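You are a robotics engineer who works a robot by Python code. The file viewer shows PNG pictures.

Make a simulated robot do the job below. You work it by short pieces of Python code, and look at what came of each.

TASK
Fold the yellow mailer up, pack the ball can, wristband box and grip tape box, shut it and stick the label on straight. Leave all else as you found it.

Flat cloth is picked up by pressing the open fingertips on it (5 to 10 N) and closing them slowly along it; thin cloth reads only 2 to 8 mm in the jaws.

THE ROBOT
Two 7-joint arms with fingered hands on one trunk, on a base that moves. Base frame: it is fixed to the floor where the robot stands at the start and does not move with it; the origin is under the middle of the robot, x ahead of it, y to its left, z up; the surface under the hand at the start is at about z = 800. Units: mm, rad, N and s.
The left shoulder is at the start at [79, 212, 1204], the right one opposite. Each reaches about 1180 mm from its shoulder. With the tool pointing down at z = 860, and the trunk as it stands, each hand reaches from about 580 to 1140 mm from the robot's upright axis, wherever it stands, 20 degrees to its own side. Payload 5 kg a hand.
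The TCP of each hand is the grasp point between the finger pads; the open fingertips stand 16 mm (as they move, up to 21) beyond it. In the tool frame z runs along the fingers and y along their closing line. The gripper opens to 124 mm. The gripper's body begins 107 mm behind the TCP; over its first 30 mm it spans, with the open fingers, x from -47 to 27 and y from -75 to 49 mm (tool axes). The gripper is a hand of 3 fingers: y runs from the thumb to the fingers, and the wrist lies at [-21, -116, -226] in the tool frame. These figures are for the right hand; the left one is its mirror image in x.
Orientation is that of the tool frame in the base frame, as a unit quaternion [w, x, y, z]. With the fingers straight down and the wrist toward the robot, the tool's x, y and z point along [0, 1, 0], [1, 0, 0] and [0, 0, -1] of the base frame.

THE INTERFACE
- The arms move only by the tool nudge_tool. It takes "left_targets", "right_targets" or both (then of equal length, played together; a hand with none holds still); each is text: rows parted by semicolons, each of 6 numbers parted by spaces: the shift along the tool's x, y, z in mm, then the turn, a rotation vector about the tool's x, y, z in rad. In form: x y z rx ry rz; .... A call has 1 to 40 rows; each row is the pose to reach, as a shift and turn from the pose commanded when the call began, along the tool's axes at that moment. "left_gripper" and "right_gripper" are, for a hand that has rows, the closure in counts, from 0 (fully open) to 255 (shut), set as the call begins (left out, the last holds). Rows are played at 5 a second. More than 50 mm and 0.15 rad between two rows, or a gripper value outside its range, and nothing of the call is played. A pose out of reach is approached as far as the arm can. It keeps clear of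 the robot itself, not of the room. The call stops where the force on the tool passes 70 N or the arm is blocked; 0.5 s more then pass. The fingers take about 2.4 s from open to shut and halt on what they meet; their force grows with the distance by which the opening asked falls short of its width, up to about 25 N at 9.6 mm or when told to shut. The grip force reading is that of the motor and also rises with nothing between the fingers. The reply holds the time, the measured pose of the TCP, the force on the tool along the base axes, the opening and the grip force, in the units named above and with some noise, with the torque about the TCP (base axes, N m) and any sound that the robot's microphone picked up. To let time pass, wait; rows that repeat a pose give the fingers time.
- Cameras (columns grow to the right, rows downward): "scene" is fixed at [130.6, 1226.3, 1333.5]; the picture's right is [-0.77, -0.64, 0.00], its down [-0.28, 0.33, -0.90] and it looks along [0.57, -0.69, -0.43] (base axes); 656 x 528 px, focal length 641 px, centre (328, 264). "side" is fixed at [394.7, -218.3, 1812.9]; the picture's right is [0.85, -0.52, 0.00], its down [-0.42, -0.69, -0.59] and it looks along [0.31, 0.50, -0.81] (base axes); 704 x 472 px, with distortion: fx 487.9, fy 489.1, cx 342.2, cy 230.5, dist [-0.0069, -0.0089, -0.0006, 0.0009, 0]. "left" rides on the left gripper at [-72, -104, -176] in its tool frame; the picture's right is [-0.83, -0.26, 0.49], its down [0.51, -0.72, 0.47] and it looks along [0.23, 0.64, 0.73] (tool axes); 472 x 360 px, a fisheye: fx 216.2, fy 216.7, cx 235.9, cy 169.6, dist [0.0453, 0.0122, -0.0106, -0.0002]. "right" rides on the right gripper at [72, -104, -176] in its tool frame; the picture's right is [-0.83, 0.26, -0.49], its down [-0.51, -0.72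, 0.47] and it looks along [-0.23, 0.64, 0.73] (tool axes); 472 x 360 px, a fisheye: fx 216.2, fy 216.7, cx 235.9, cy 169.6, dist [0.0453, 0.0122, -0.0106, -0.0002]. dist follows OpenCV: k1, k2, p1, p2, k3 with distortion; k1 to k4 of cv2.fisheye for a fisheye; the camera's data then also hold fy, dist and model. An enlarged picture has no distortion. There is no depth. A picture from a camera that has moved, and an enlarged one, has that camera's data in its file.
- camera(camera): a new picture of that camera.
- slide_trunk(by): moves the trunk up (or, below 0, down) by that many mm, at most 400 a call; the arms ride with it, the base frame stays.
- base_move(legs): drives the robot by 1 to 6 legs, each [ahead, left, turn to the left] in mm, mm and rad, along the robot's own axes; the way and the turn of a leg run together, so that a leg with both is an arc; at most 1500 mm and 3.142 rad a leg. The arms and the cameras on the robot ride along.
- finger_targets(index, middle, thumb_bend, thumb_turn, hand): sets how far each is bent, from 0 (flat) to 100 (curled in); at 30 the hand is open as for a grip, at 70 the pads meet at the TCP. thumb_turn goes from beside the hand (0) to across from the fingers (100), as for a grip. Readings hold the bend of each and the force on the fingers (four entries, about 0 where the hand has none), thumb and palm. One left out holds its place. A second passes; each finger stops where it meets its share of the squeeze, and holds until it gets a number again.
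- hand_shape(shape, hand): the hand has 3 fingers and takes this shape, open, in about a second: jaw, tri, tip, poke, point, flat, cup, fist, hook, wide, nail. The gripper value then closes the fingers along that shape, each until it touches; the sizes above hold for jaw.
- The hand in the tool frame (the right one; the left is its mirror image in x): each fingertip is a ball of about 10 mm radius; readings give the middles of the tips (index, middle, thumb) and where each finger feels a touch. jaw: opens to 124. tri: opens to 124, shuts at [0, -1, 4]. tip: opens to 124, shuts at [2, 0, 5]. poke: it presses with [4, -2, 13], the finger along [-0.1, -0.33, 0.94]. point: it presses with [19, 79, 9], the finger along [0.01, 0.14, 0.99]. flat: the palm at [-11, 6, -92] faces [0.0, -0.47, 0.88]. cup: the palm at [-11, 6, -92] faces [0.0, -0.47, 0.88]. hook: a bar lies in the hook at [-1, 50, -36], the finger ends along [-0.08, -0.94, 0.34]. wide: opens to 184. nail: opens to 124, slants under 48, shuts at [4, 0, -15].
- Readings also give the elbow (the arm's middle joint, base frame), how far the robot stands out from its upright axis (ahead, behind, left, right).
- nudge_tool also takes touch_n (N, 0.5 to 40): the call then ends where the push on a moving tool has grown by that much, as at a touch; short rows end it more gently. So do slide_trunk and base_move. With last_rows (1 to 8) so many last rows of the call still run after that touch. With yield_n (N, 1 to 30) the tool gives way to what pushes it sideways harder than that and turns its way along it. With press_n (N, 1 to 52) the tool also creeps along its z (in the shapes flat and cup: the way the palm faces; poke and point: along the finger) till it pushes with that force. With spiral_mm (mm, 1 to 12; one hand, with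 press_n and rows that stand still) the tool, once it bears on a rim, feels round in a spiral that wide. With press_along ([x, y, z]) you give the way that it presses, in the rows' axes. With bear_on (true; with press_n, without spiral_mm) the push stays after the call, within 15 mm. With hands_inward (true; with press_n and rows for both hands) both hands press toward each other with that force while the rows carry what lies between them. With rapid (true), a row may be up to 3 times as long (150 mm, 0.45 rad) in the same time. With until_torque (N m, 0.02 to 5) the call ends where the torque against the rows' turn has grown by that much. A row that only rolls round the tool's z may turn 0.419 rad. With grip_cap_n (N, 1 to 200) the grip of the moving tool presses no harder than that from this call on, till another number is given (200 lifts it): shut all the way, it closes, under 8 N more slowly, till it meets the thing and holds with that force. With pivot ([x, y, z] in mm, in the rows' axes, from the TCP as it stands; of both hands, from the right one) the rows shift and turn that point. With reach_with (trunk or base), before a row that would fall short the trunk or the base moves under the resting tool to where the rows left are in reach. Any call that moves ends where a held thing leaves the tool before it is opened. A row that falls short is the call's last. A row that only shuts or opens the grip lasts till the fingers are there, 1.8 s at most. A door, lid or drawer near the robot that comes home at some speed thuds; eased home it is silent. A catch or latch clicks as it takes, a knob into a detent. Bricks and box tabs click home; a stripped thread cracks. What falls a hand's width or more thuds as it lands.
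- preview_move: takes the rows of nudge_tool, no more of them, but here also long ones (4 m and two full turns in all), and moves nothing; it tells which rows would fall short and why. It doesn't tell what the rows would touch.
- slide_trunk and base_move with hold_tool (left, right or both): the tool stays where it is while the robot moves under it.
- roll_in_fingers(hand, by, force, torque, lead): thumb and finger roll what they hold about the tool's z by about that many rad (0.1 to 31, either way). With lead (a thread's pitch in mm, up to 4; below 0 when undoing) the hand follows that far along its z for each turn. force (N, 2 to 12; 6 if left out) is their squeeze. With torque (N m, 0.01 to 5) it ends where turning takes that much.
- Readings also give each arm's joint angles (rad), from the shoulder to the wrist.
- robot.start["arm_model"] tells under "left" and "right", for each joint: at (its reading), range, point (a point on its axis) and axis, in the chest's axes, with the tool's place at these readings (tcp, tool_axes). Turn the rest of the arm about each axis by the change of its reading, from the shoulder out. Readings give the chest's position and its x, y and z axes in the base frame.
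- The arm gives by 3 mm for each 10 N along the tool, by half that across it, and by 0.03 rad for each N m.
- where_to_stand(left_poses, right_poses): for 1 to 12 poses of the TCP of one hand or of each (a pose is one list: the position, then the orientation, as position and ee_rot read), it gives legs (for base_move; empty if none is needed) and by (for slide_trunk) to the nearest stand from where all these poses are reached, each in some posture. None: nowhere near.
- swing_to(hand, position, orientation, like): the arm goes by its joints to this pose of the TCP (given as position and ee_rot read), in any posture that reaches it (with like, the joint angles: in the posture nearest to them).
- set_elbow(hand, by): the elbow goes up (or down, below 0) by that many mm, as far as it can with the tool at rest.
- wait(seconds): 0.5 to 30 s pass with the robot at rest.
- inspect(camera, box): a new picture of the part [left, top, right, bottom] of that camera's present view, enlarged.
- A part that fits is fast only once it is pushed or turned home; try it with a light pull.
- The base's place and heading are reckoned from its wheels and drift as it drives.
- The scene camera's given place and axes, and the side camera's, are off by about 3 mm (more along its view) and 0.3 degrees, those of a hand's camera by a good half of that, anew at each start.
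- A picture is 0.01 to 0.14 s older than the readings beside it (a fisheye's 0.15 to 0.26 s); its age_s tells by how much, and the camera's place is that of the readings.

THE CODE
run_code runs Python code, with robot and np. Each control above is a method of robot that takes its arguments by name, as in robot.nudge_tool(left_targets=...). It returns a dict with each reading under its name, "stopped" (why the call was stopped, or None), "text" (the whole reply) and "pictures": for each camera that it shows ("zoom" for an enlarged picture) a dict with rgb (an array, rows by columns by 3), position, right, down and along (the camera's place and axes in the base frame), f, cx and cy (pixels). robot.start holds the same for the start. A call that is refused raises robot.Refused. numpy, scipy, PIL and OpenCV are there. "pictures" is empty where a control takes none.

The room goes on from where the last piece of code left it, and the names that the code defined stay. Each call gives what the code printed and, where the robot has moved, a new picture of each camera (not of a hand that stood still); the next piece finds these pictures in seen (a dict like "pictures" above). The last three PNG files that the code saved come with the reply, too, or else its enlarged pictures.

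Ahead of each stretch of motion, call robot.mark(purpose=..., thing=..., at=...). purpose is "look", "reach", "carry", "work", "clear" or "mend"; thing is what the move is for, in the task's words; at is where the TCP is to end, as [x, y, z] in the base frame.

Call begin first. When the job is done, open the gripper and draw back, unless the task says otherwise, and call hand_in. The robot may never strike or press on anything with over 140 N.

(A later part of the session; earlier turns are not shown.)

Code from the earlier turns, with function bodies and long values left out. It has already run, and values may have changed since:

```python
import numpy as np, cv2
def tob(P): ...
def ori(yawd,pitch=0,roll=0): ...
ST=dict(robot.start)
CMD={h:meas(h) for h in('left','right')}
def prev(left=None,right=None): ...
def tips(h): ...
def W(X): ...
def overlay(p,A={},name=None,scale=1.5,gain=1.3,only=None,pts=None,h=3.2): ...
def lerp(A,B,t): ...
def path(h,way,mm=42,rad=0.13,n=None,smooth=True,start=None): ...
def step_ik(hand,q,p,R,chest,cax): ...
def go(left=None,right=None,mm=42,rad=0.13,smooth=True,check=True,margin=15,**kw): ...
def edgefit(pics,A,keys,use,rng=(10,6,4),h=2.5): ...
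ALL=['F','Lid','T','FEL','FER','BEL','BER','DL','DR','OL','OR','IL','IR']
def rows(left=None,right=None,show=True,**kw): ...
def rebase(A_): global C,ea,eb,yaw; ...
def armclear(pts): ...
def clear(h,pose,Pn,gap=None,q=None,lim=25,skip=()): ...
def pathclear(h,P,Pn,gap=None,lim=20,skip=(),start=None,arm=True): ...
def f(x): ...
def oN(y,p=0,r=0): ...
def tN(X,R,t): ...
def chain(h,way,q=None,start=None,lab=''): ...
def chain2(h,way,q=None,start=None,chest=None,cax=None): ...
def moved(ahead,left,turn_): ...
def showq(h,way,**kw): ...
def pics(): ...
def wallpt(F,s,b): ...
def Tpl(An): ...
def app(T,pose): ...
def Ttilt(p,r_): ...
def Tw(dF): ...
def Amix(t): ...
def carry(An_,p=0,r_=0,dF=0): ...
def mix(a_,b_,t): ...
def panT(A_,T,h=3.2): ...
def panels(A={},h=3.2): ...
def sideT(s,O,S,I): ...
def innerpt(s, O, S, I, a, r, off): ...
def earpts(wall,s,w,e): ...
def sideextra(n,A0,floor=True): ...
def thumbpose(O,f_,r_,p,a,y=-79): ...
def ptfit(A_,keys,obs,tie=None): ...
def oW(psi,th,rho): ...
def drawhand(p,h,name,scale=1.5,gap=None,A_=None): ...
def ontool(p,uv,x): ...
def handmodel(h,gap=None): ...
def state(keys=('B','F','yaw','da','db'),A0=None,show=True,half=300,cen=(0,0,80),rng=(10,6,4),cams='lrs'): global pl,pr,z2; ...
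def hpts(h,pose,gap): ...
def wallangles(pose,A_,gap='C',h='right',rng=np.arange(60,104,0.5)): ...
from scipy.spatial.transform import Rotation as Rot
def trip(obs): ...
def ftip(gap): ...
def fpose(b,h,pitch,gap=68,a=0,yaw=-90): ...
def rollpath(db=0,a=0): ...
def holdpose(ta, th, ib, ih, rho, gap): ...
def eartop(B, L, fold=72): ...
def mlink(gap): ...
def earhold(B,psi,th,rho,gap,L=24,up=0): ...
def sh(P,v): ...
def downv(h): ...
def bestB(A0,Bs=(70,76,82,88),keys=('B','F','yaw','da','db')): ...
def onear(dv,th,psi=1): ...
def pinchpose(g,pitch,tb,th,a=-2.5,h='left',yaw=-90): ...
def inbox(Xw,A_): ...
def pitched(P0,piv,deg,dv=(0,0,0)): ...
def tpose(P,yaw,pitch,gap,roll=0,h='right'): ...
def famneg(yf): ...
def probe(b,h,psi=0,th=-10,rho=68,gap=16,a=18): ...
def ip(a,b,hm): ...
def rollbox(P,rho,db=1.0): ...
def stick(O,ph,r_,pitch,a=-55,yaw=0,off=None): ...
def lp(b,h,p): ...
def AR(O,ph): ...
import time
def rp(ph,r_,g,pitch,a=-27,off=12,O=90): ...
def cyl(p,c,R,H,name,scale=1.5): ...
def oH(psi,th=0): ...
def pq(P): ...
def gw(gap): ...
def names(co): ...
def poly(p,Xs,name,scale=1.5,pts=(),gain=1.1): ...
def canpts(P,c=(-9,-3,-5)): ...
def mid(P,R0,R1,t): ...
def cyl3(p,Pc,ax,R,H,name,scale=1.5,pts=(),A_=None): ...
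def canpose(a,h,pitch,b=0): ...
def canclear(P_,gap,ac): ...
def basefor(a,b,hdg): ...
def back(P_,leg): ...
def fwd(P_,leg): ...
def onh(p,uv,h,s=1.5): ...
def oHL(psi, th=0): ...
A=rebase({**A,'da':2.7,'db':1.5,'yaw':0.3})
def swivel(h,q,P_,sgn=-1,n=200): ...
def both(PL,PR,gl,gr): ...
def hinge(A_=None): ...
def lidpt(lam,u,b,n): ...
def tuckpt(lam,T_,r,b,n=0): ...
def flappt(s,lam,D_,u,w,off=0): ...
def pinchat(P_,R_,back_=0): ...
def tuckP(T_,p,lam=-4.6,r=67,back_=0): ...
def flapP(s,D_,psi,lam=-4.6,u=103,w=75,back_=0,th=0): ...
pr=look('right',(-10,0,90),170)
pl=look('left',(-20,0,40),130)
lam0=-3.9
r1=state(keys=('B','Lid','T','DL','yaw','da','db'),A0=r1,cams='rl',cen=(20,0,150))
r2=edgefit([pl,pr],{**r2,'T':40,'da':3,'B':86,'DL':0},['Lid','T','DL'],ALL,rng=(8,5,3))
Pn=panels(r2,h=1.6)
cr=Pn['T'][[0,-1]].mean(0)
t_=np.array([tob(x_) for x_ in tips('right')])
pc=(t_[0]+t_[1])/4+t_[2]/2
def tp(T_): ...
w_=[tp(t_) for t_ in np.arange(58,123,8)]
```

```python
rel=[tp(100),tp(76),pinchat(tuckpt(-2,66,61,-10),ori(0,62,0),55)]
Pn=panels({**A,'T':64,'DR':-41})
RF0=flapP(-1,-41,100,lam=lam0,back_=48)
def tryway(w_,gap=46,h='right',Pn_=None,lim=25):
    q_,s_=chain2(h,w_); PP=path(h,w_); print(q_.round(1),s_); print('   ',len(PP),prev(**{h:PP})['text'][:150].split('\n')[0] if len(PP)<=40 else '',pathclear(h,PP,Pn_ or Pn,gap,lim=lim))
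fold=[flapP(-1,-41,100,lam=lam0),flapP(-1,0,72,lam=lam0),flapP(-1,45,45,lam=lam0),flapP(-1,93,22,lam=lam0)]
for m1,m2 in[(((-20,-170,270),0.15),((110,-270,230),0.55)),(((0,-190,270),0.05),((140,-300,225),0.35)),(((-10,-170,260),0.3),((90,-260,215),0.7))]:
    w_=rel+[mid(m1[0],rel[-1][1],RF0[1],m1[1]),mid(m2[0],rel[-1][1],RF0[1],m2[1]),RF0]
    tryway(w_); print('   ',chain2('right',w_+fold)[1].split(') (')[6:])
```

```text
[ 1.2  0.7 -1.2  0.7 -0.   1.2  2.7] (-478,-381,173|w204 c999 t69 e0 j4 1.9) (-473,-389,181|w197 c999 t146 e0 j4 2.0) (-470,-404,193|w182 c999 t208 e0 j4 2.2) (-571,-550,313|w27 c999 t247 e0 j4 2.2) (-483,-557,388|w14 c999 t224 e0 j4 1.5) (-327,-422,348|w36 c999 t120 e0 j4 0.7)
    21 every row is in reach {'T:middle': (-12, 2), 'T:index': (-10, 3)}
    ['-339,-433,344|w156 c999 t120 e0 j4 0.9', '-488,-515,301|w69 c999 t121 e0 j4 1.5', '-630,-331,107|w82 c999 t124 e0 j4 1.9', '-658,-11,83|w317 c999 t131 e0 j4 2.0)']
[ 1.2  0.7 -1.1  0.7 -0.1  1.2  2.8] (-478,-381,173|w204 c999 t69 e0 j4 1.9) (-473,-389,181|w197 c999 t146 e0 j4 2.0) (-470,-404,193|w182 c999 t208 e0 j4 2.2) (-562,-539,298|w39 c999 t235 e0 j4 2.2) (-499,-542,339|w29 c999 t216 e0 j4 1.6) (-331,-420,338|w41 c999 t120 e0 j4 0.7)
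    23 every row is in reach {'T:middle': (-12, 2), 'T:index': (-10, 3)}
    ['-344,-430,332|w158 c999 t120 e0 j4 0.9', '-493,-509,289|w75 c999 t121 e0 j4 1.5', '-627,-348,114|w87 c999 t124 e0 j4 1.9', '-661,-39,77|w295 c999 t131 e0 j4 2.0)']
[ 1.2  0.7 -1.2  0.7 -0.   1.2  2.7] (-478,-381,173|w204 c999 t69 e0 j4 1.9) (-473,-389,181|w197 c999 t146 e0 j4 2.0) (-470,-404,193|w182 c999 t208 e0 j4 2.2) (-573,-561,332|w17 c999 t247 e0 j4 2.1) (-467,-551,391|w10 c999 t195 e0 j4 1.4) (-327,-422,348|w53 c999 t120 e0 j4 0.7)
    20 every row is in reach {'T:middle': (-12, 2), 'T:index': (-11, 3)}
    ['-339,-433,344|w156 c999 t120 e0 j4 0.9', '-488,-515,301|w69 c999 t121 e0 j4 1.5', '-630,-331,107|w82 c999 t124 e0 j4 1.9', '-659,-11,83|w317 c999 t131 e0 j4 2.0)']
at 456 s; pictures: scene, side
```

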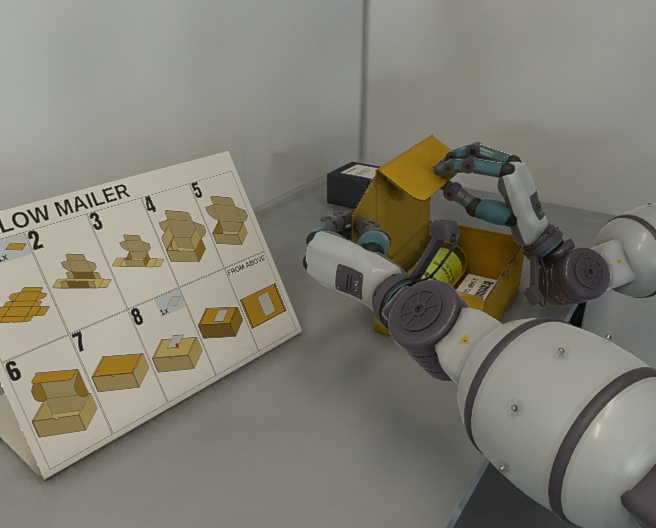

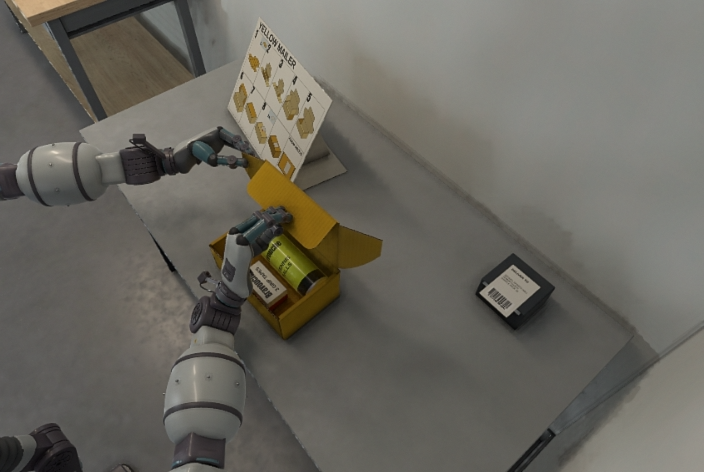

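```python
def minwall(h,q,st,w_):
    mw=999; m6=9; es=[]
    for P_ in w_:
        for p,R_ in path(h,[P_],start=st,mm=30,rad=.1):
            q,e,pts=step_ik(h,q,p,R_,ST['chest position'],ST['chest axes']); c_=armclear(pts); mw=min(mw,c_['wall']); m6=min(m6,abs(q[5]))
        st=P_; es.append(tuple(tob(pts[3]).round().astype(int).tolist()))
    return q,mw,round(m6,2),es
q0,_=chain2('right',rel); o=swivel('right',q0,rel[-1]); print(o[-1][1].round(),o[-1][0].round(2))
qs={'now':q0,'h120':[x_[0] for x_ in o if x_[1][2]<120][0],'low':o[-1][0]}
res=[]
for nm,q1 in qs.items():
  for psi0 in(100,75):
    RF=flapP(-1,-41,psi0,lam=lam0,back_=48)
    fold=[flapP(-1,-41,psi0,lam=lam0),flapP(-1,0,65,lam=lam0),flapP(-1,45,40,lam=lam0),flapP(-1,93,22,lam=lam0)]
    for k_,w_ in {'A':[(W((-20,-170,215)),oH(0)),(W((120,-270,205)),oH(35)),RF],'B':[(W((-30,-130,215)),oH(-15)),(W((150,-290,205)),oH(5)),RF],'C':[mid((-10,-170,230),rel[-1][1],oH(-15),.6),(W((140,-280,205)),oH(20)),RF]}.items():
        q2,mw,m6,es=minwall('right',q1,rel[-1],w_); q3,mw2,m62,es2=minwall('right',q2,RF,fold); print(nm,psi0,k_,mw,m6,es,'|',mw2,m62,es2[1:])
```

```text
[-622. -122.   68.] [ 0.27 -0.02 -0.21  2.23 -0.49 -0.57  0.37]
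now 100 A 122 0.02 [(-613, -279, 89), (-555, -435, 183), (-343, -393, 291)] | 112 0.03 [(-532, -469, 221), (-609, -415, 156), (-621, -289, 92)]
now 100 B 131 0.04 [(-574, -197, 78), (-501, -342, 141), (-343, -392, 291)] | 112 0.03 [(-532, -469, 221), (-609, -415, 156), (-621, -289, 92)]
now 100 C 129 0.06 [(-583, -348, 120), (-528, -399, 164), (-343, -393, 291)] | 112 0.03 [(-532, -469, 221), (-609, -415, 156), (-621, -289, 92)]
now 75 A 122 0.02 [(-613, -279, 89), (-555, -435, 183), (-476, -458, 238)] | 113 0.03 [(-532, -468, 220), (-608, -418, 158), (-618, -294, 94)]
now 75 B 126 0.02 [(-574, -197, 78), (-501, -342, 141), (-476, -458, 238)] | 113 0.03 [(-532, -468, 220), (-608, -418, 158), (-618, -294, 94)]
now 75 C 125 0.01 [(-583, -348, 120), (-528, -399, 164), (-476, -458, 238)] | 113 0.03 [(-532, -468, 220), (-608, -418, 158), (-618, -294, 94)]
h120 100 A 98 0.02 [(-671, -75, 71), (-566, -374, 138), (-338, -411, 317)] | 95 0.03 [(-526, -483, 238), (-628, -350, 115), (-659, -139, 66)]
h120 100 B 113 0.03 [(-635, -53, 75), (-518, -217, 95), (-340, -406, 309)] | 100 0.03 [(-528, -479, 233), (-624, -370, 126), (-651, -190, 69)]
h120 100 C 105 0.05 [(-657, -173, 67), (-546, -274, 100), (-338, -410, 316)] | 95 0.03 [(-526, -482, 237), (-628, -353, 117), (-658, -146, 66)]
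h120 75 A 98 0.01 [(-671, -75, 71), (-566, -374, 138), (-464, -486, 278)] | 99 0.03 [(-526, -483, 238), (-628, -351, 116), (-659, -142, 66)]
h120 75 B 107 0.01 [(-635, -53, 75), (-518, -217, 95), (-468, -478, 265)] | 104 0.03 [(-528, -478, 232), (-623, -372, 128), (-650, -196, 70)]
h120 75 C 101 0.01 [(-657, -173, 67), (-546, -274, 100), (-465, -485, 275)] | 100 0.03 [(-526, -482, 237), (-627, -355, 118), (-657, -153, 66)]
low 100 A 84 0.02 [(-601, 21, 98), (-568, -340, 120), (-331, -420, 339)] | 82 0.03 [(-520, -493, 252), (-635, -302, 95), (-662, -42, 76)]
low 100 B 114 0.03 [(-651, 35, 100), (-514, -135, 90), (-340, -406, 308)] | 102 0.03 [(-528, -478, 231), (-622, -375, 129), (-649, -201, 70)]
low 100 C 66 0.02 [(-619, 21, 96), (-508, -69, 97), (-310, -425, 387)] | 57 0.13 [(-488, -528, 321), (-541, -510, 265), (-524, -428, 187)]
low 75 A 85 0.01 [(-601, 21, 98), (-568, -340, 120), (-454, -501, 307)] | 90 0.03 [(-521, -492, 251), (-635, -305, 96), (-662, -47, 76)]
low 75 B 108 0.01 [(-651, 35, 100), (-514, -135, 90), (-469, -477, 264)] | 104 0.03 [(-528, -478, 232), (-622, -375, 129), (-649, -201, 70)]
low 75 C 63 0.02 [(-619, 21, 96), (-508, -69, 97), (-419, -520, 379)] | 59 0.09 [(-491, -526, 316), (-630, -165, 68), (-643, 24, 96)]
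at 456 s; pictures: none, as the robot has not moved
```

```python
def oF(s,psi,th):
    return oH(psi)@Rot.from_rotvec([0,-np.radians(th),0]).as_matrix() if s<0 else oHL(-psi)@Rot.from_rotvec([0,np.radians(th),0]).as_matrix()
def flapP(s,D_,psi,lam=-3.9,u=103,w=75,back_=0,th=0): return pinchat(flappt(s,lam,D_,u,w),oF(s,psi,th),back_)
for th in(-15,15,25,35):
  for psi0 in(100,):
    RF=flapP(-1,-41,psi0,back_=48,th=th)
    fold=[flapP(-1,-41,psi0,th=th),flapP(-1,0,68,th=th),flapP(-1,45,42,th=th),flapP(-1,93,22,th=th),flapP(-1,91,22,lam=38,th=th+10)]
    for k_,w_ in {'B':[(W((-30,-130,215)),oF(-1,-15,th)),(W((150,-290,205)),oF(-1,5,th)),RF],'D':[(W((-20,-150,215)),oF(-1,-30,th)),(W((190,-300,205)),oF(-1,0,th)),RF]}.items():
        q2,mw,m6,es=minwall('right',q0,rel[-1],w_); q3,mw2,m62,es2=minwall('right',q2,RF,fold); print(th,k_,mw,m6,es,q2.round(1),'|',mw2,m62,es2[1:],q3.round(1))
```

```text
-15 B 61 0.28 [(-569, -211, 81), (-515, -216, 96), (-269, -417, 535)] [ 1.9  0.7 -2.5  0.9 -1.8 -1.3  3. ] | 58 0.38 [(-334, -489, 514), (-432, -531, 386), (-554, -387, 149), (-727, -144, 71)] [ 0.  -0.  -0.1  1.9 -1.4 -0.4  3. ]
-15 D 69 0.33 [(-517, -182, 91), (-466, -227, 117), (-270, -418, 540)] [ 1.9  0.7 -2.5  0.9 -1.8 -1.3  3. ] | 58 0.38 [(-334, -489, 514), (-432, -531, 386), (-554, -387, 149), (-727, -144, 71)] [ 0.  -0.  -0.1  1.9 -1.4 -0.4  3. ]
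15 B 51 0.02 [(-566, -168, 77), (-494, -318, 133), (-327, -464, 430)] [ 1.5  0.9 -1.7  0.9  0.1  1.   2.6] | 42 0.01 [(-485, -543, 352), (-602, -406, 151), (-621, -217, 74), (-675, -232, 75)] [ 0.1  0.2 -0.2  2.1 -0.6 -1.   2.1]
15 D 58 0.01 [(-520, -128, 88), (-452, -290, 141), (-325, -464, 434)] [ 1.5  0.9 -1.7  0.9  0.1  1.   2.6] | 42 0.01 [(-485, -543, 353), (-604, -397, 144), (-625, -201, 72), (-680, -215, 72)] [ 0.1  0.2 -0.2  2.1 -0.6 -1.   2. ]
25 B 49 0.17 [(-550, -147, 80), (-477, -293, 130), (-366, -448, 326)] [ 1.1  0.8 -0.7  1.   2.2 -1.  -0.1] | 42 0.17 [(-486, -543, 352), (-576, -426, 169), (-576, -275, 93), (-623, -287, 91)] [ 0.2  0.3 -0.3  2.2 -0.5 -1.3  2. ]
25 D 60 0.22 [(-507, -108, 93), (-436, -265, 141), (-366, -446, 323)] [ 1.1  0.8 -0.7  1.   2.1 -1.  -0.1] | 43 0.19 [(-487, -541, 348), (-578, -421, 166), (-578, -268, 91), (-626, -280, 88)] [ 0.2  0.3 -0.3  2.2 -0.5 -1.3  2. ]
35 B 121 0.72 [(-526, -126, 86), (-453, -263, 132), (-367, -421, 291)] [ 1.   0.7 -0.4  1.1  1.7 -1.1  0.1] | 103 0.68 [(-499, -481, 250), (-555, -388, 149), (-545, -258, 96), (-590, -268, 89)] [ 0.3  0.3 -0.3  2.2 -0.4 -1.5  1.8]
35 D 134 0.74 [(-488, -91, 102), (-413, -237, 147), (-367, -417, 288)] [ 1.   0.7 -0.3  1.1  1.7 -1.2  0.1] | 111 0.7 [(-500, -473, 240), (-556, -377, 142), (-548, -246, 92), (-594, -256, 85)] [ 0.3  0.3 -0.3  2.2 -0.4 -1.4  1.8]
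at 456 s; pictures: none, as the robot has not moved
```

```python
def flapQ(s,D_,rel_,th,lam=-3.9,u=103,w=75,back_=0):
    R_=oF(s,90-D_,th)@Rot.from_rotvec([-np.radians(rel_),0,0]).as_matrix()
    return pinchat(flappt(s,lam,D_,u,w),R_,back_)
for th,r0_ in((35,30),(40,30),(45,30)):
    RF=flapQ(-1,-41,r0_,th,back_=46)
    fold=[flapQ(-1,-41,r0_,th),flapQ(-1,0,22,th),flapQ(-1,45,3,th),flapQ(-1,93,-20,th-5),flapQ(-1,91,-20,22,lam=38)]
    w_=[(W((-20,-150,215)),oF(-1,-30,35)),(W((190,-300,215)),oF(-1,5,38)),RF]
    q2,mw,m6,es=minwall('right',q0,rel[-1],w_); q3,mw2,m62,es2=minwall('right',q2,RF,fold); print(th,tob(RF[0]).round(),mw,m6,es,q2.round(1),'|',mw2,m62,es2[1:],q3.round(1))
    PP=path('right',rel+w_); print('  ',len(PP),prev(right=PP)['text'][:100].split('\n')[0],pathclear('right',PP[4:],Pn,46,lim=25,start=PP[3],arm=False))
    print('  ',[clear('right',P_,panels({**A,'T':66,'DR':D_,'Lid':L_}),2,lim=15) for P_,D_,L_ in zip(fold,(-41,0,45,93,91),(0,0,0,0,42))])
```

```text
35 [ 149. -217.  225.] 96 0.41 [(-488, -91, 102), (-410, -248, 152), (-371, -415, 281)] [ 1.   0.7 -0.4  1.   2.  -1.1 -0.4] | 72 0.32 [(-510, -504, 272), (-562, -356, 129), (-569, -159, 76), (-686, -179, 68)] [ 0.1  0.1 -0.1  2.1 -0.6 -1.   2.1]
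   38 every row is in reach {'T:middle': (20, 1), 'T:index': (20, 1), 'DR:index': (24, 34)}
   [{'DR:thumb': -3, 'DR:middle': -1, 'DR:index': -2}, {'DR:thumb': -3, 'DR:middle': 0, 'DR:index': -1}, {'DR:thumb': -2, 'DR:middle': 1, 'DR:index': 0}, {'DR:thumb': -3, 'DR:middle': 0, 'DR:index': 1}, {'FER:middle': 13, 'DR:thumb': -3, 'DR:middle': 1, 'DR:index': 0, 'OR:middle': 10, 'IR:middle': 11}]
40 [ 148. -215.  228.] 88 0.37 [(-488, -91, 102), (-410, -248, 152), (-377, -428, 287)] [ 1.   0.7 -0.4  1.1  2.  -1.1 -0.4] | 66 0.34 [(-506, -508, 280), (-541, -387, 152), (-536, -215, 89), (-669, -241, 77)] [ 0.2  0.2 -0.2  2.1 -0.6 -1.   2.3]
   38 every row is in reach {'T:middle': (20, 1), 'T:index': (21, 1), 'DR:index': (24, 34)}
   [{'DR:thumb': -3, 'DR:middle': -1, 'DR:index': -2}, {'DR:thumb': -3, 'DR:middle': 0, 'DR:index': -1}, {'DR:thumb': -2, 'DR:middle': 1, 'DR:index': 0}, {'DR:thumb': -3, 'DR:middle': 0, 'DR:index': 1}, {'FER:middle': 13, 'DR:thumb': -3, 'DR:middle': 1, 'DR:index': 0, 'OR:middle': 10, 'IR:middle': 11}]
45 [ 146. -214.  231.] 78 0.34 [(-488, -91, 102), (-410, -248, 152), (-384, -441, 295)] [ 1.   0.8 -0.5  1.1  2.  -1.  -0.4] | 63 0.35 [(-500, -512, 289), (-519, -414, 178), (-503, -260, 109), (-648, -294, 91)] [ 0.2  0.4 -0.3  2.1 -0.6 -1.1  2.4]
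   38 every row is in reach {'T:middle': (20, 1), 'T:index': (21, 1), 'DR:index': (25, 34)}
   [{'DR:thumb': -3, 'DR:middle': -1, 'DR:index': -2}, {'DR:thumb': -3, 'DR:middle': 0, 'DR:index': -1}, {'DR:thumb': -2, 'DR:middle': 1, 'DR:index': 0}, {'DR:thumb': -3, 'DR:middle': 0, 'DR:index': 1}, {'FER:middle': 13, 'DR:thumb': -3, 'DR:middle': 1, 'DR:index': 0, 'OR:middle': 10, 'IR:middle': 11}]
at 456 s; pictures: scene, side
```

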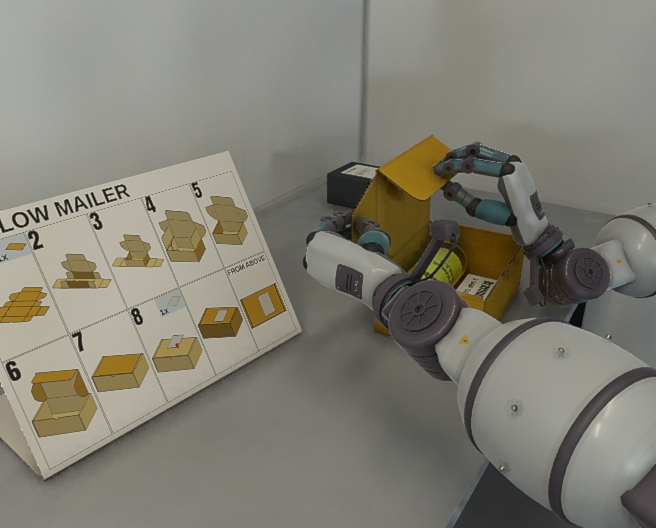

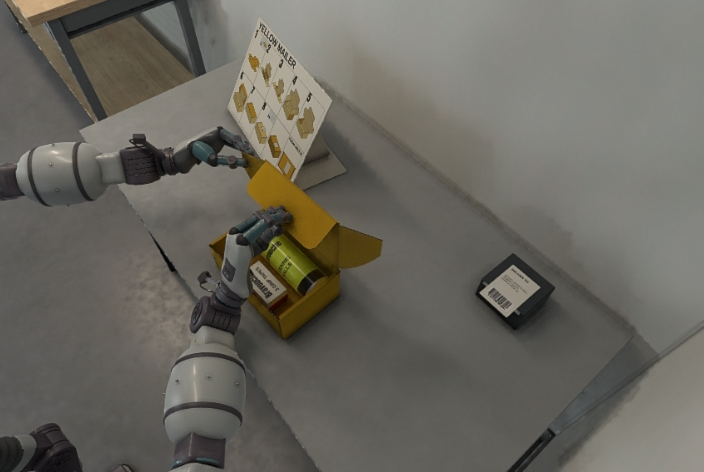

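```python
def flapM(s,D_,rel_,th,lam=-3.9,u=103,w=75,back_=0,k=0.35):
    Ra=oF(s,90-D_-rel_,th); Rq=oF(s,90-D_,th)@Rot.from_rotvec([-np.radians(rel_),0,0]).as_matrix()
    return pinchat(flappt(s,lam,D_,u,w),lerp((0,Ra),(0,Rq),k)[1],back_)
RF=flapM(-1,-41,31,35,back_=46)
fold=[flapM(-1,-41,31,35),flapM(-1,0,23,35),flapM(-1,45,3,35),flapM(-1,93,-22,32),flapM(-1,91,-22,24,lam=38)]
w_=[(W((-20,-150,215)),oF(-1,-28,35)),(W((180,-290,215)),oF(-1,8,36)),RF]
q2,mw,m6,es=minwall('right',q0,rel[-1],w_); q3,mw2,m62,es2=minwall('right',q2,RF,fold); print(mw,m6,es,'|',mw2,m62,es2)
robot.mark(purpose='clear',thing='tuck flap of the yellow mailer',at=[float(v) for v in rel[-1][0]])
rows(right=[tp(112),tp(102),tp(92)],show=False); print(ST['stopped'],ST['right_force'])
rows(right=[tp(82),tp(73),tp(68)]+path('right',[rel[-1]],start=tp(68),n=3),right_gripper=gw(44))
time.sleep(0.3)
r3=state(keys=('Lid','T','DL','DR'),A0={**r2,'T':62,'Lid':2},cams='rl',cen=(20,0,150))
```

```text
122 0.64 [(-493, -96, 99), (-427, -259, 145), (-373, -419, 283)] | 100 0.58 [(-379, -408, 265), (-508, -480, 244), (-558, -370, 137), (-561, -206, 82), (-676, -225, 74)]
None [-0.2, 1.0, 2.1]
t 458.2 stopped: None ["right joints allow a turn about the tool's z of: [2.793, -5.411]", 'stops so far: 1']
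  l tcp [ 93.6 196.4 205.7] F [1.1 0.3 0.4] gap 2.2 ff [3.5, 3.5, 0.0, 0.1, 6.9, 0.1] elb [-485.  572.  220.] 
     tips [[101.3, 195.0, 215.4], [100.2, 193.2, 190.0], [82.6, 189.7, 206.3]]
  r tcp [-12.3  -9.5 308.8] F [ 0.2  0.2 -0.2] gap 42.8 ff [0.0, 0.0, 0.0, 0.0, 0.0, 0.0] elb [-467. -409.  198.] 
     tips [[6.7, -1.7, 334.0], [6.4, -26.1, 333.9], [-25.5, -9.1, 278.4]]
fit {'Lid': -0.5, 'T': 63.76, 'DL': 8.12, 'DR': -39.46} 243 med 0.69
at 458 s; pictures: scene, right, side, a1.png, a3.png, a2.png
```

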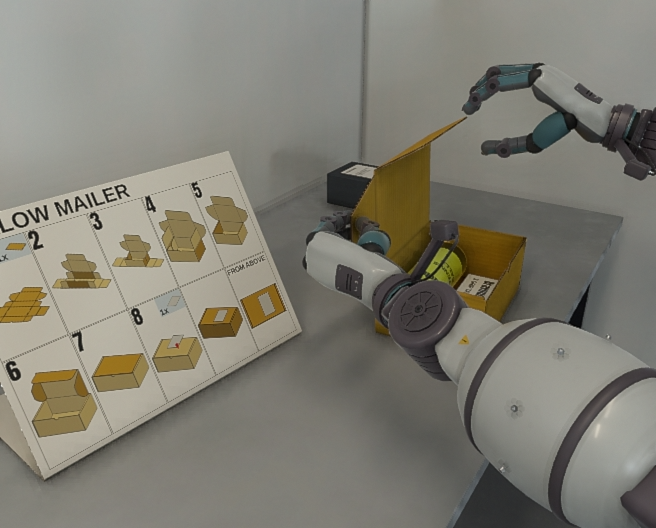

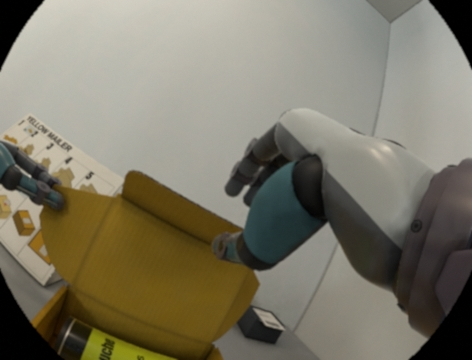

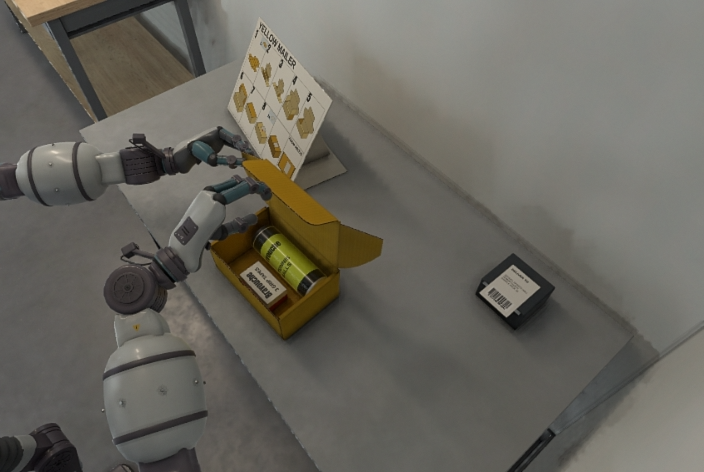

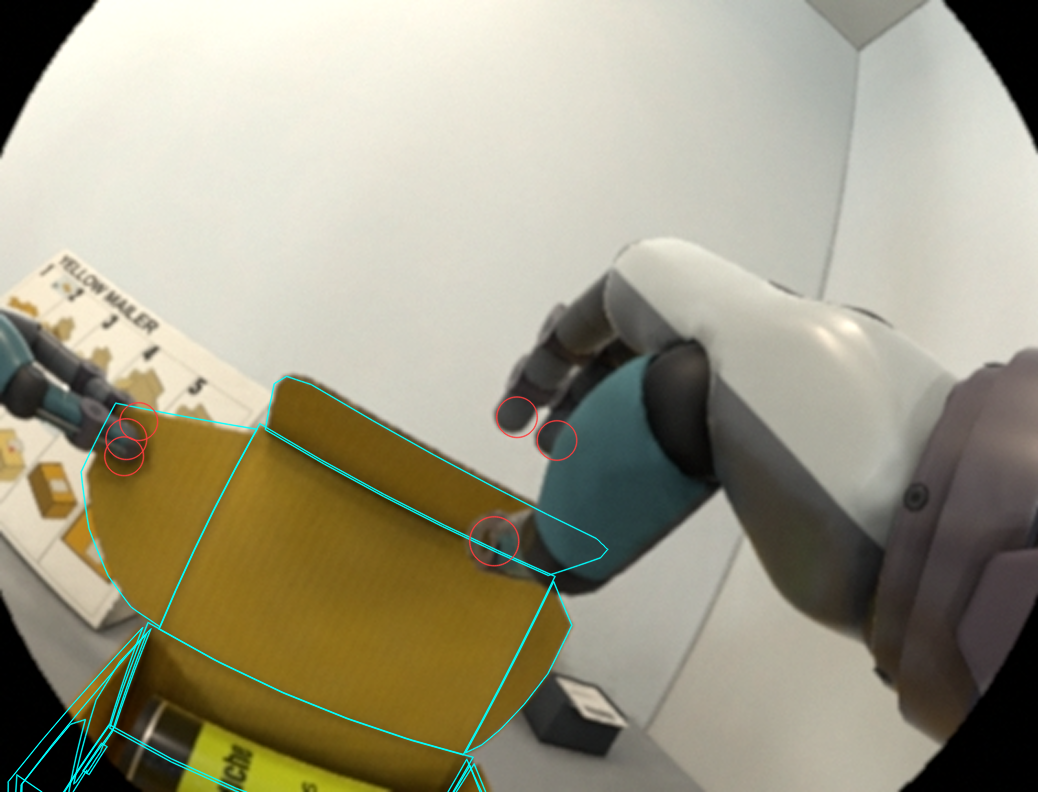

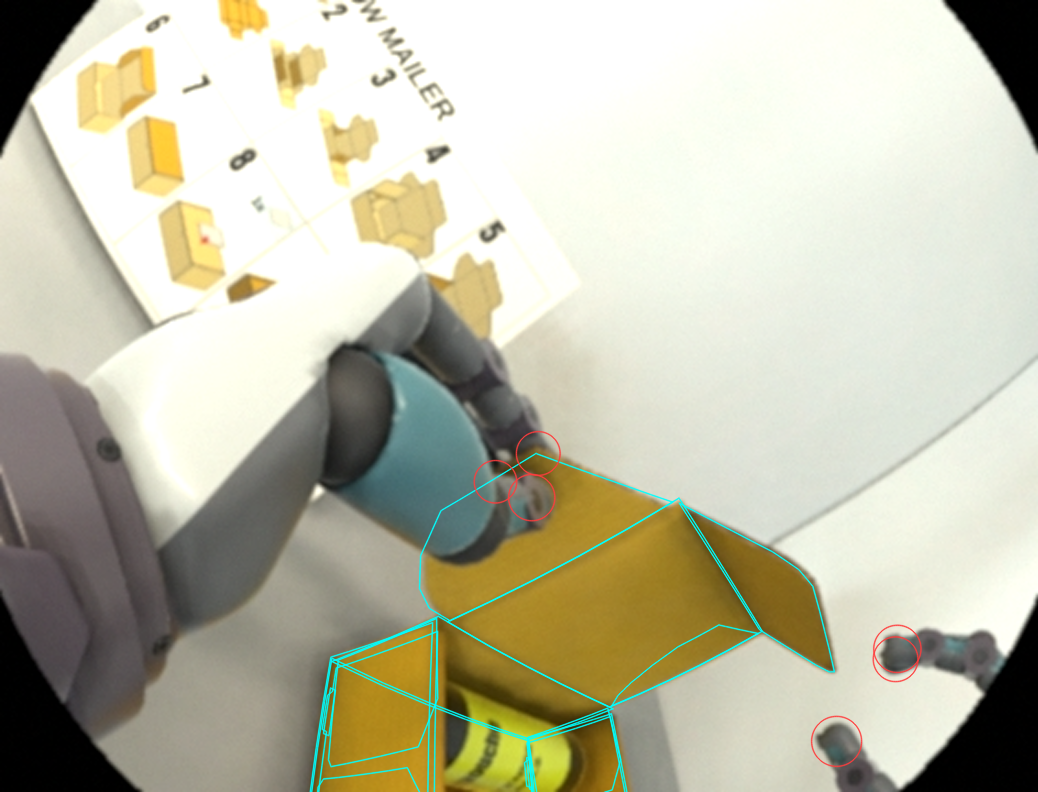

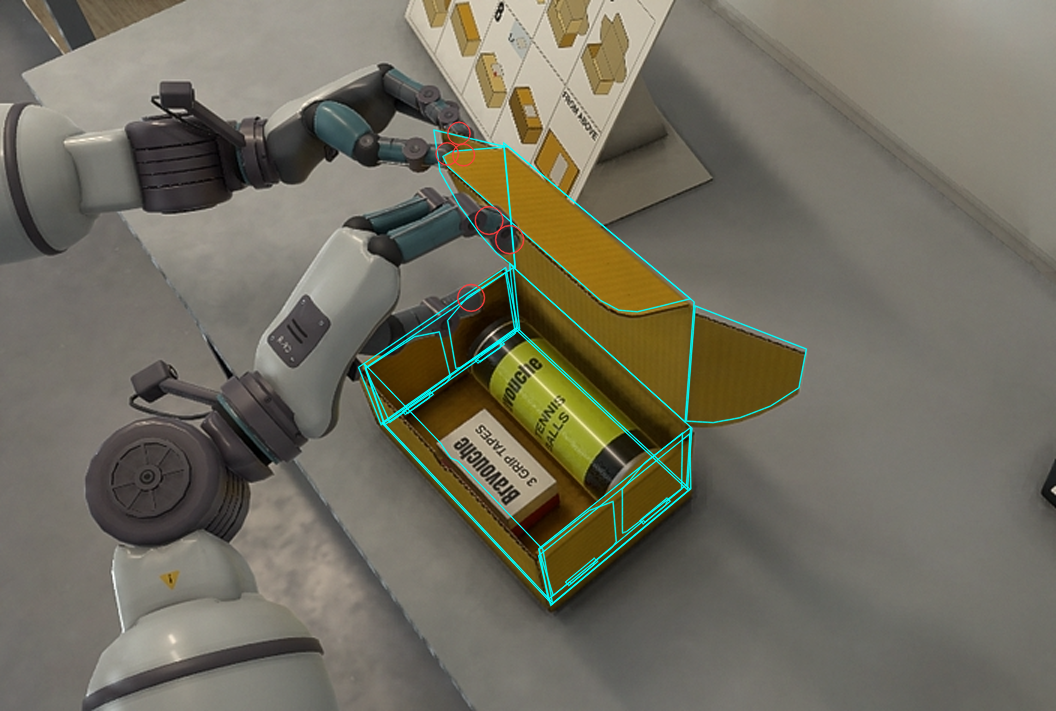

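```python
A={**A,'T':64,'DR':-40,'DL':5}; Pn=panels({**A,'da':1.5})
RF=flapM(-1,-40,31,35,back_=46)
w_=[(W((-38,-150,220)),oF(-1,-26,35)),(W((180,-295,218)),oF(-1,8,36)),RF]
print(minwall('right',np.array(ST['right_joint angles']),CMD['right'],w_)[1:],pathclear('right',path('right',w_),Pn,44,lim=25))
robot.mark(purpose='reach',thing='right dust flap of the yellow mailer',at=[float(v) for v in flapM(-1,-40,31,35)[0]])
go(right=w_[:2],mm=40,rad=0.13,show=False); print(tob(ST['right_elbow']),ST['stopped'])
mw=minwall('right',np.array(ST['right_joint angles']),CMD['right'],w_[2:]); print(mw[1:])
if mw[1]>70: go(right=w_[2:],mm=40,rad=0.13)
time.sleep(0.3)
r3=state(keys=('Lid','T','DL','DR','da','db'),A0=r3,cams='rl',cen=(60,-60,150))
```

```text
(118, np.float64(0.63), [(-505, -111, 92), (-426, -269, 146), (-379, -424, 281)]) {'DR:index': (23, 32)}
[-425.59068251 -282.66884232  149.5       ] None
(112, np.float64(0.61), [(-379, -426, 283)])
t 465.9 stopped: None ["right joints allow a turn about the tool's z of: [2.443, -0.873]", 'stops so far: 1']
  l tcp [ 93.8 196.  205.6] F [0.4 0.9 0.1] gap 0.0 ff [3.9, 4.0, 0.0, 0.0, 7.5, 0.1] elb [-485.  572.  220.] 
     tips [[101.8, 193.3, 213.7], [100.3, 192.9, 189.9], [82.5, 188.6, 206.1]]
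  r tcp [ 152.  -213.5  226.8] F [-0.7  0.6  0.2] gap 44.1 ff [0.1, 0.1, 0.0, 0.0, 0.0, 0.0] elb [-373. -422.  282.] 
     tips [[180.4, -199.3, 234.0], [185.7, -211.8, 213.8], [119.5, -217.5, 222.2]]
fit {'Lid': -1.0, 'T': 63.42, 'DL': 4.36, 'DR': -39.13, 'da': 3.0, 'db': 1.35} 354 med 0.82
at 466 s; pictures: scene, right, side, a1.png, a3.png, a2.png
```

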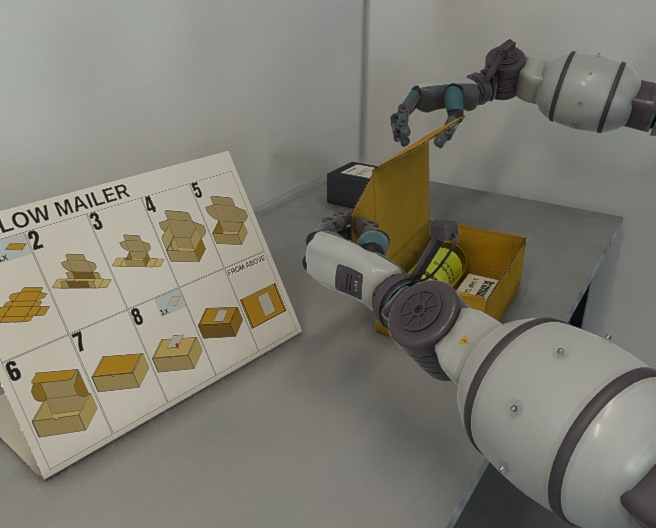

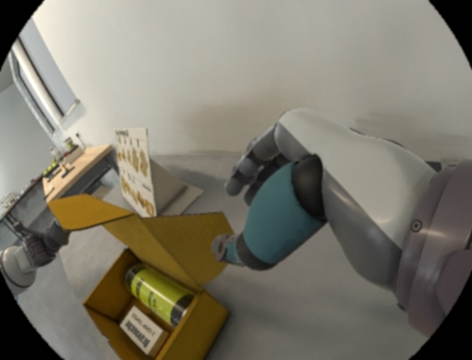

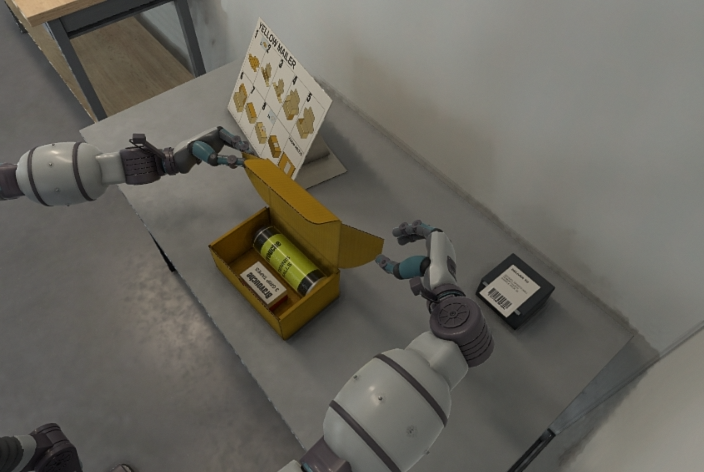

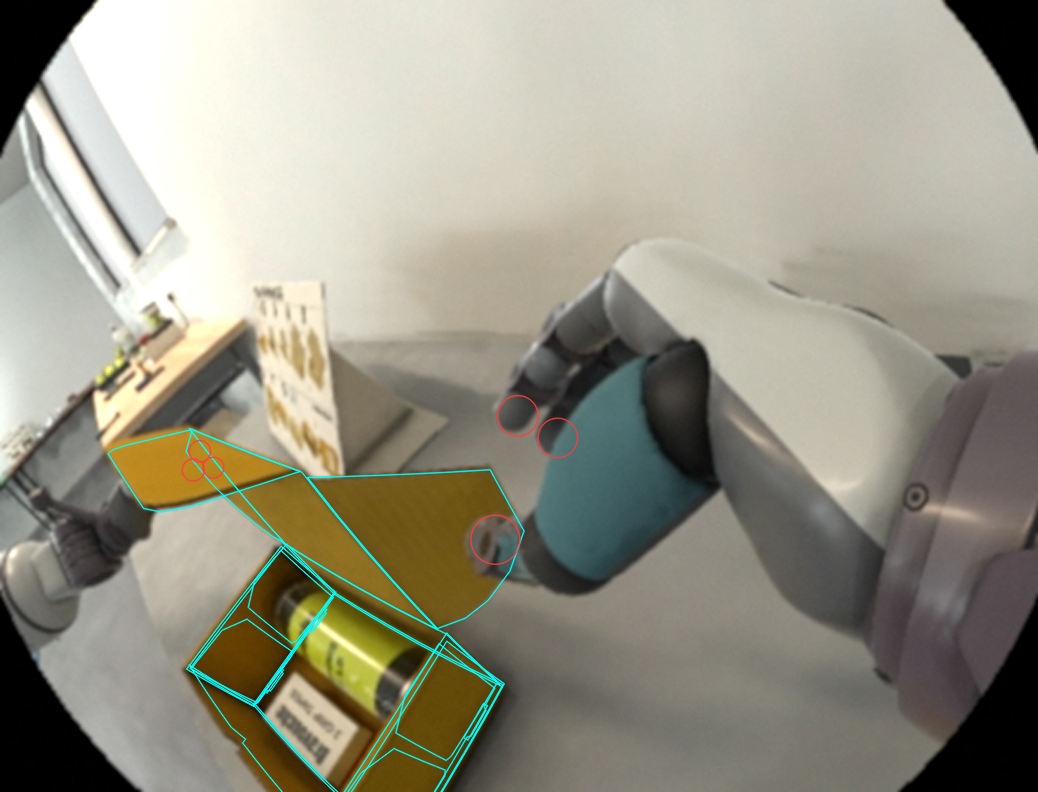

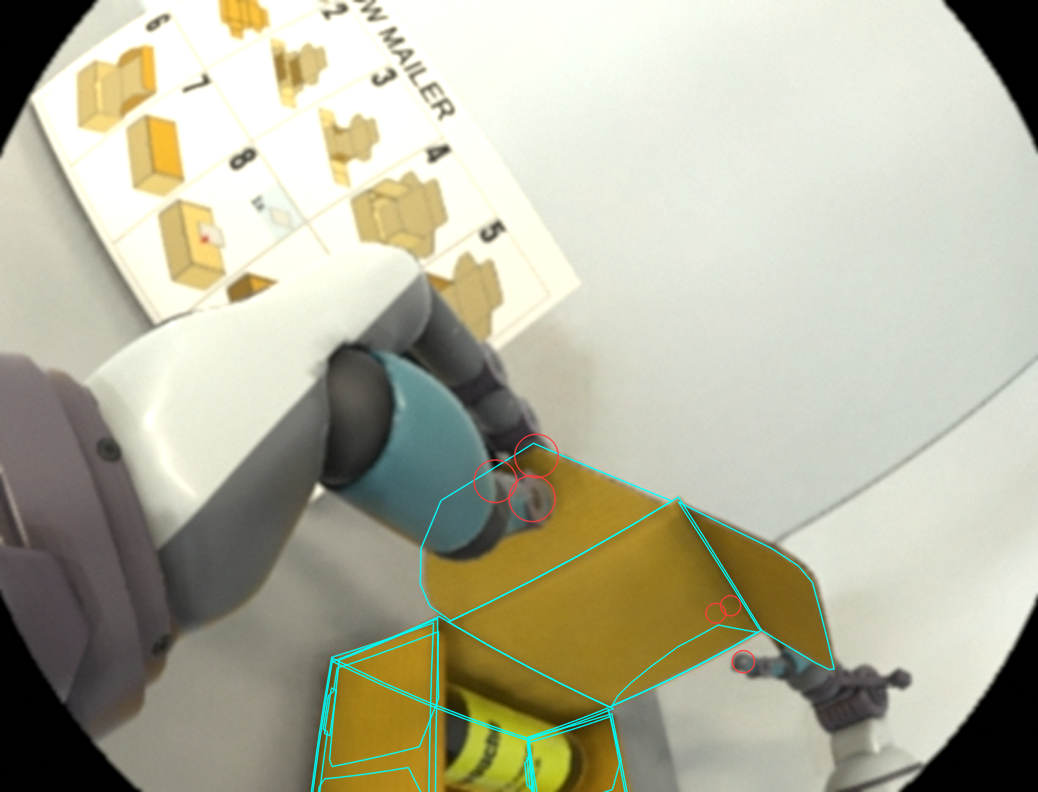

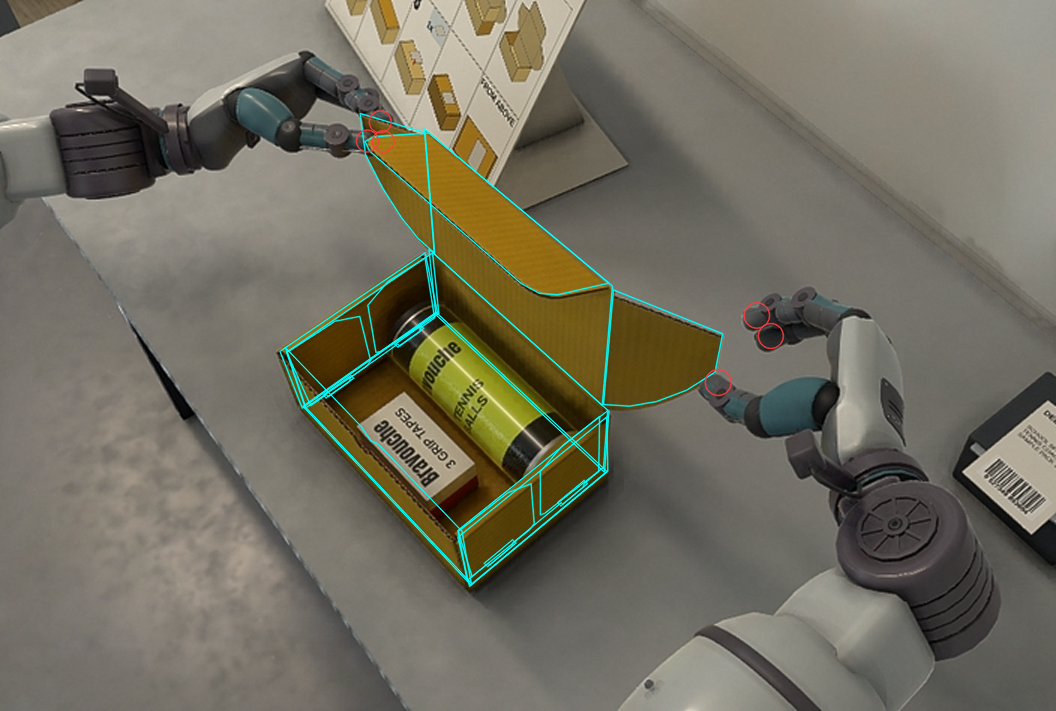

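```python
A=rebase({**A,'da':2.0,'db':1.3})
PR0=flapM(-1,-39.5,31,35,w=73)
go(right=[PR0],mm=14,right_gripper=gw(34),show=False); print(ST['right_finger forces'])
rows(right=[PR0]*8,right_gripper=255,grip_cap_n=9)
print(ST['right_fingertips'])
time.sleep(0.3)
r3=state(keys=('Lid','T','DL','DR','da','db'),A0=A,cams='rl',cen=(60,-60,150))
def pinchuw(h,s,lam):
    t_=np.array([tob(x_) for x_ in tips(h)]); pc=(t_[0]+t_[1])/4+t_[2]/2; l=np.radians(lam); d=pc[[0,2]]-hinge()
    u=d@[-np.sin(l),np.cos(l)]; n=d@[-np.cos(l),-np.sin(l)]; o=s*pc[1]-117
    return np.round([u,np.hypot(n,o),np.degrees(np.arctan2(n,o))],1)
print(pinchuw('left',1,-4.1+r3['Lid']),pinchuw('right',-1,-4.1+r3['Lid']))
```

```text
[0.0, 0.0, 0.0, 0.0, 0.0, 0.0]
t 470.5 stopped: None ["right joints allow a turn about the tool's z of: [2.443, -1.047]", 'stops so far: 1']
  l tcp [ 93.  193.4 204.9] F [-0.4  1.2  0.1] gap 1.3 ff [4.9, 3.3, 0.0, 0.0, 8.0, 0.0] elb [-483.  571.  222.] 
     tips [[100.6, 191.6, 212.8], [99.6, 190.3, 189.2], [81.8, 186.0, 205.4]]
  r tcp [ 143.9 -176.9  202.8] F [-0.9 -0.8  0.1] gap 2.0 ff [4.5, 2.5, 0.0, 0.0, 7.5, 0.1] elb [-386. -418.  265.] 
     tips [[148.5, -167.2, 207.7], [154.6, -178.8, 188.1], [131.7, -177.5, 199.5]]
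[[8.3, 6.8, 4.9], [-15.2, 8.6, 5.5], [-0.8, -12.4, 2.5]]
fit {'Lid': 0.25, 'T': 62.62, 'DL': 11.22, 'DR': -28.45, 'da': 5.87, 'db': 6.12} 334 med 0.98
[102.5  71.7   3.9] [101.4  74.3 -38.3]
at 471 s; pictures: scene, right, side, a1.png, a3.png, a2.png
```

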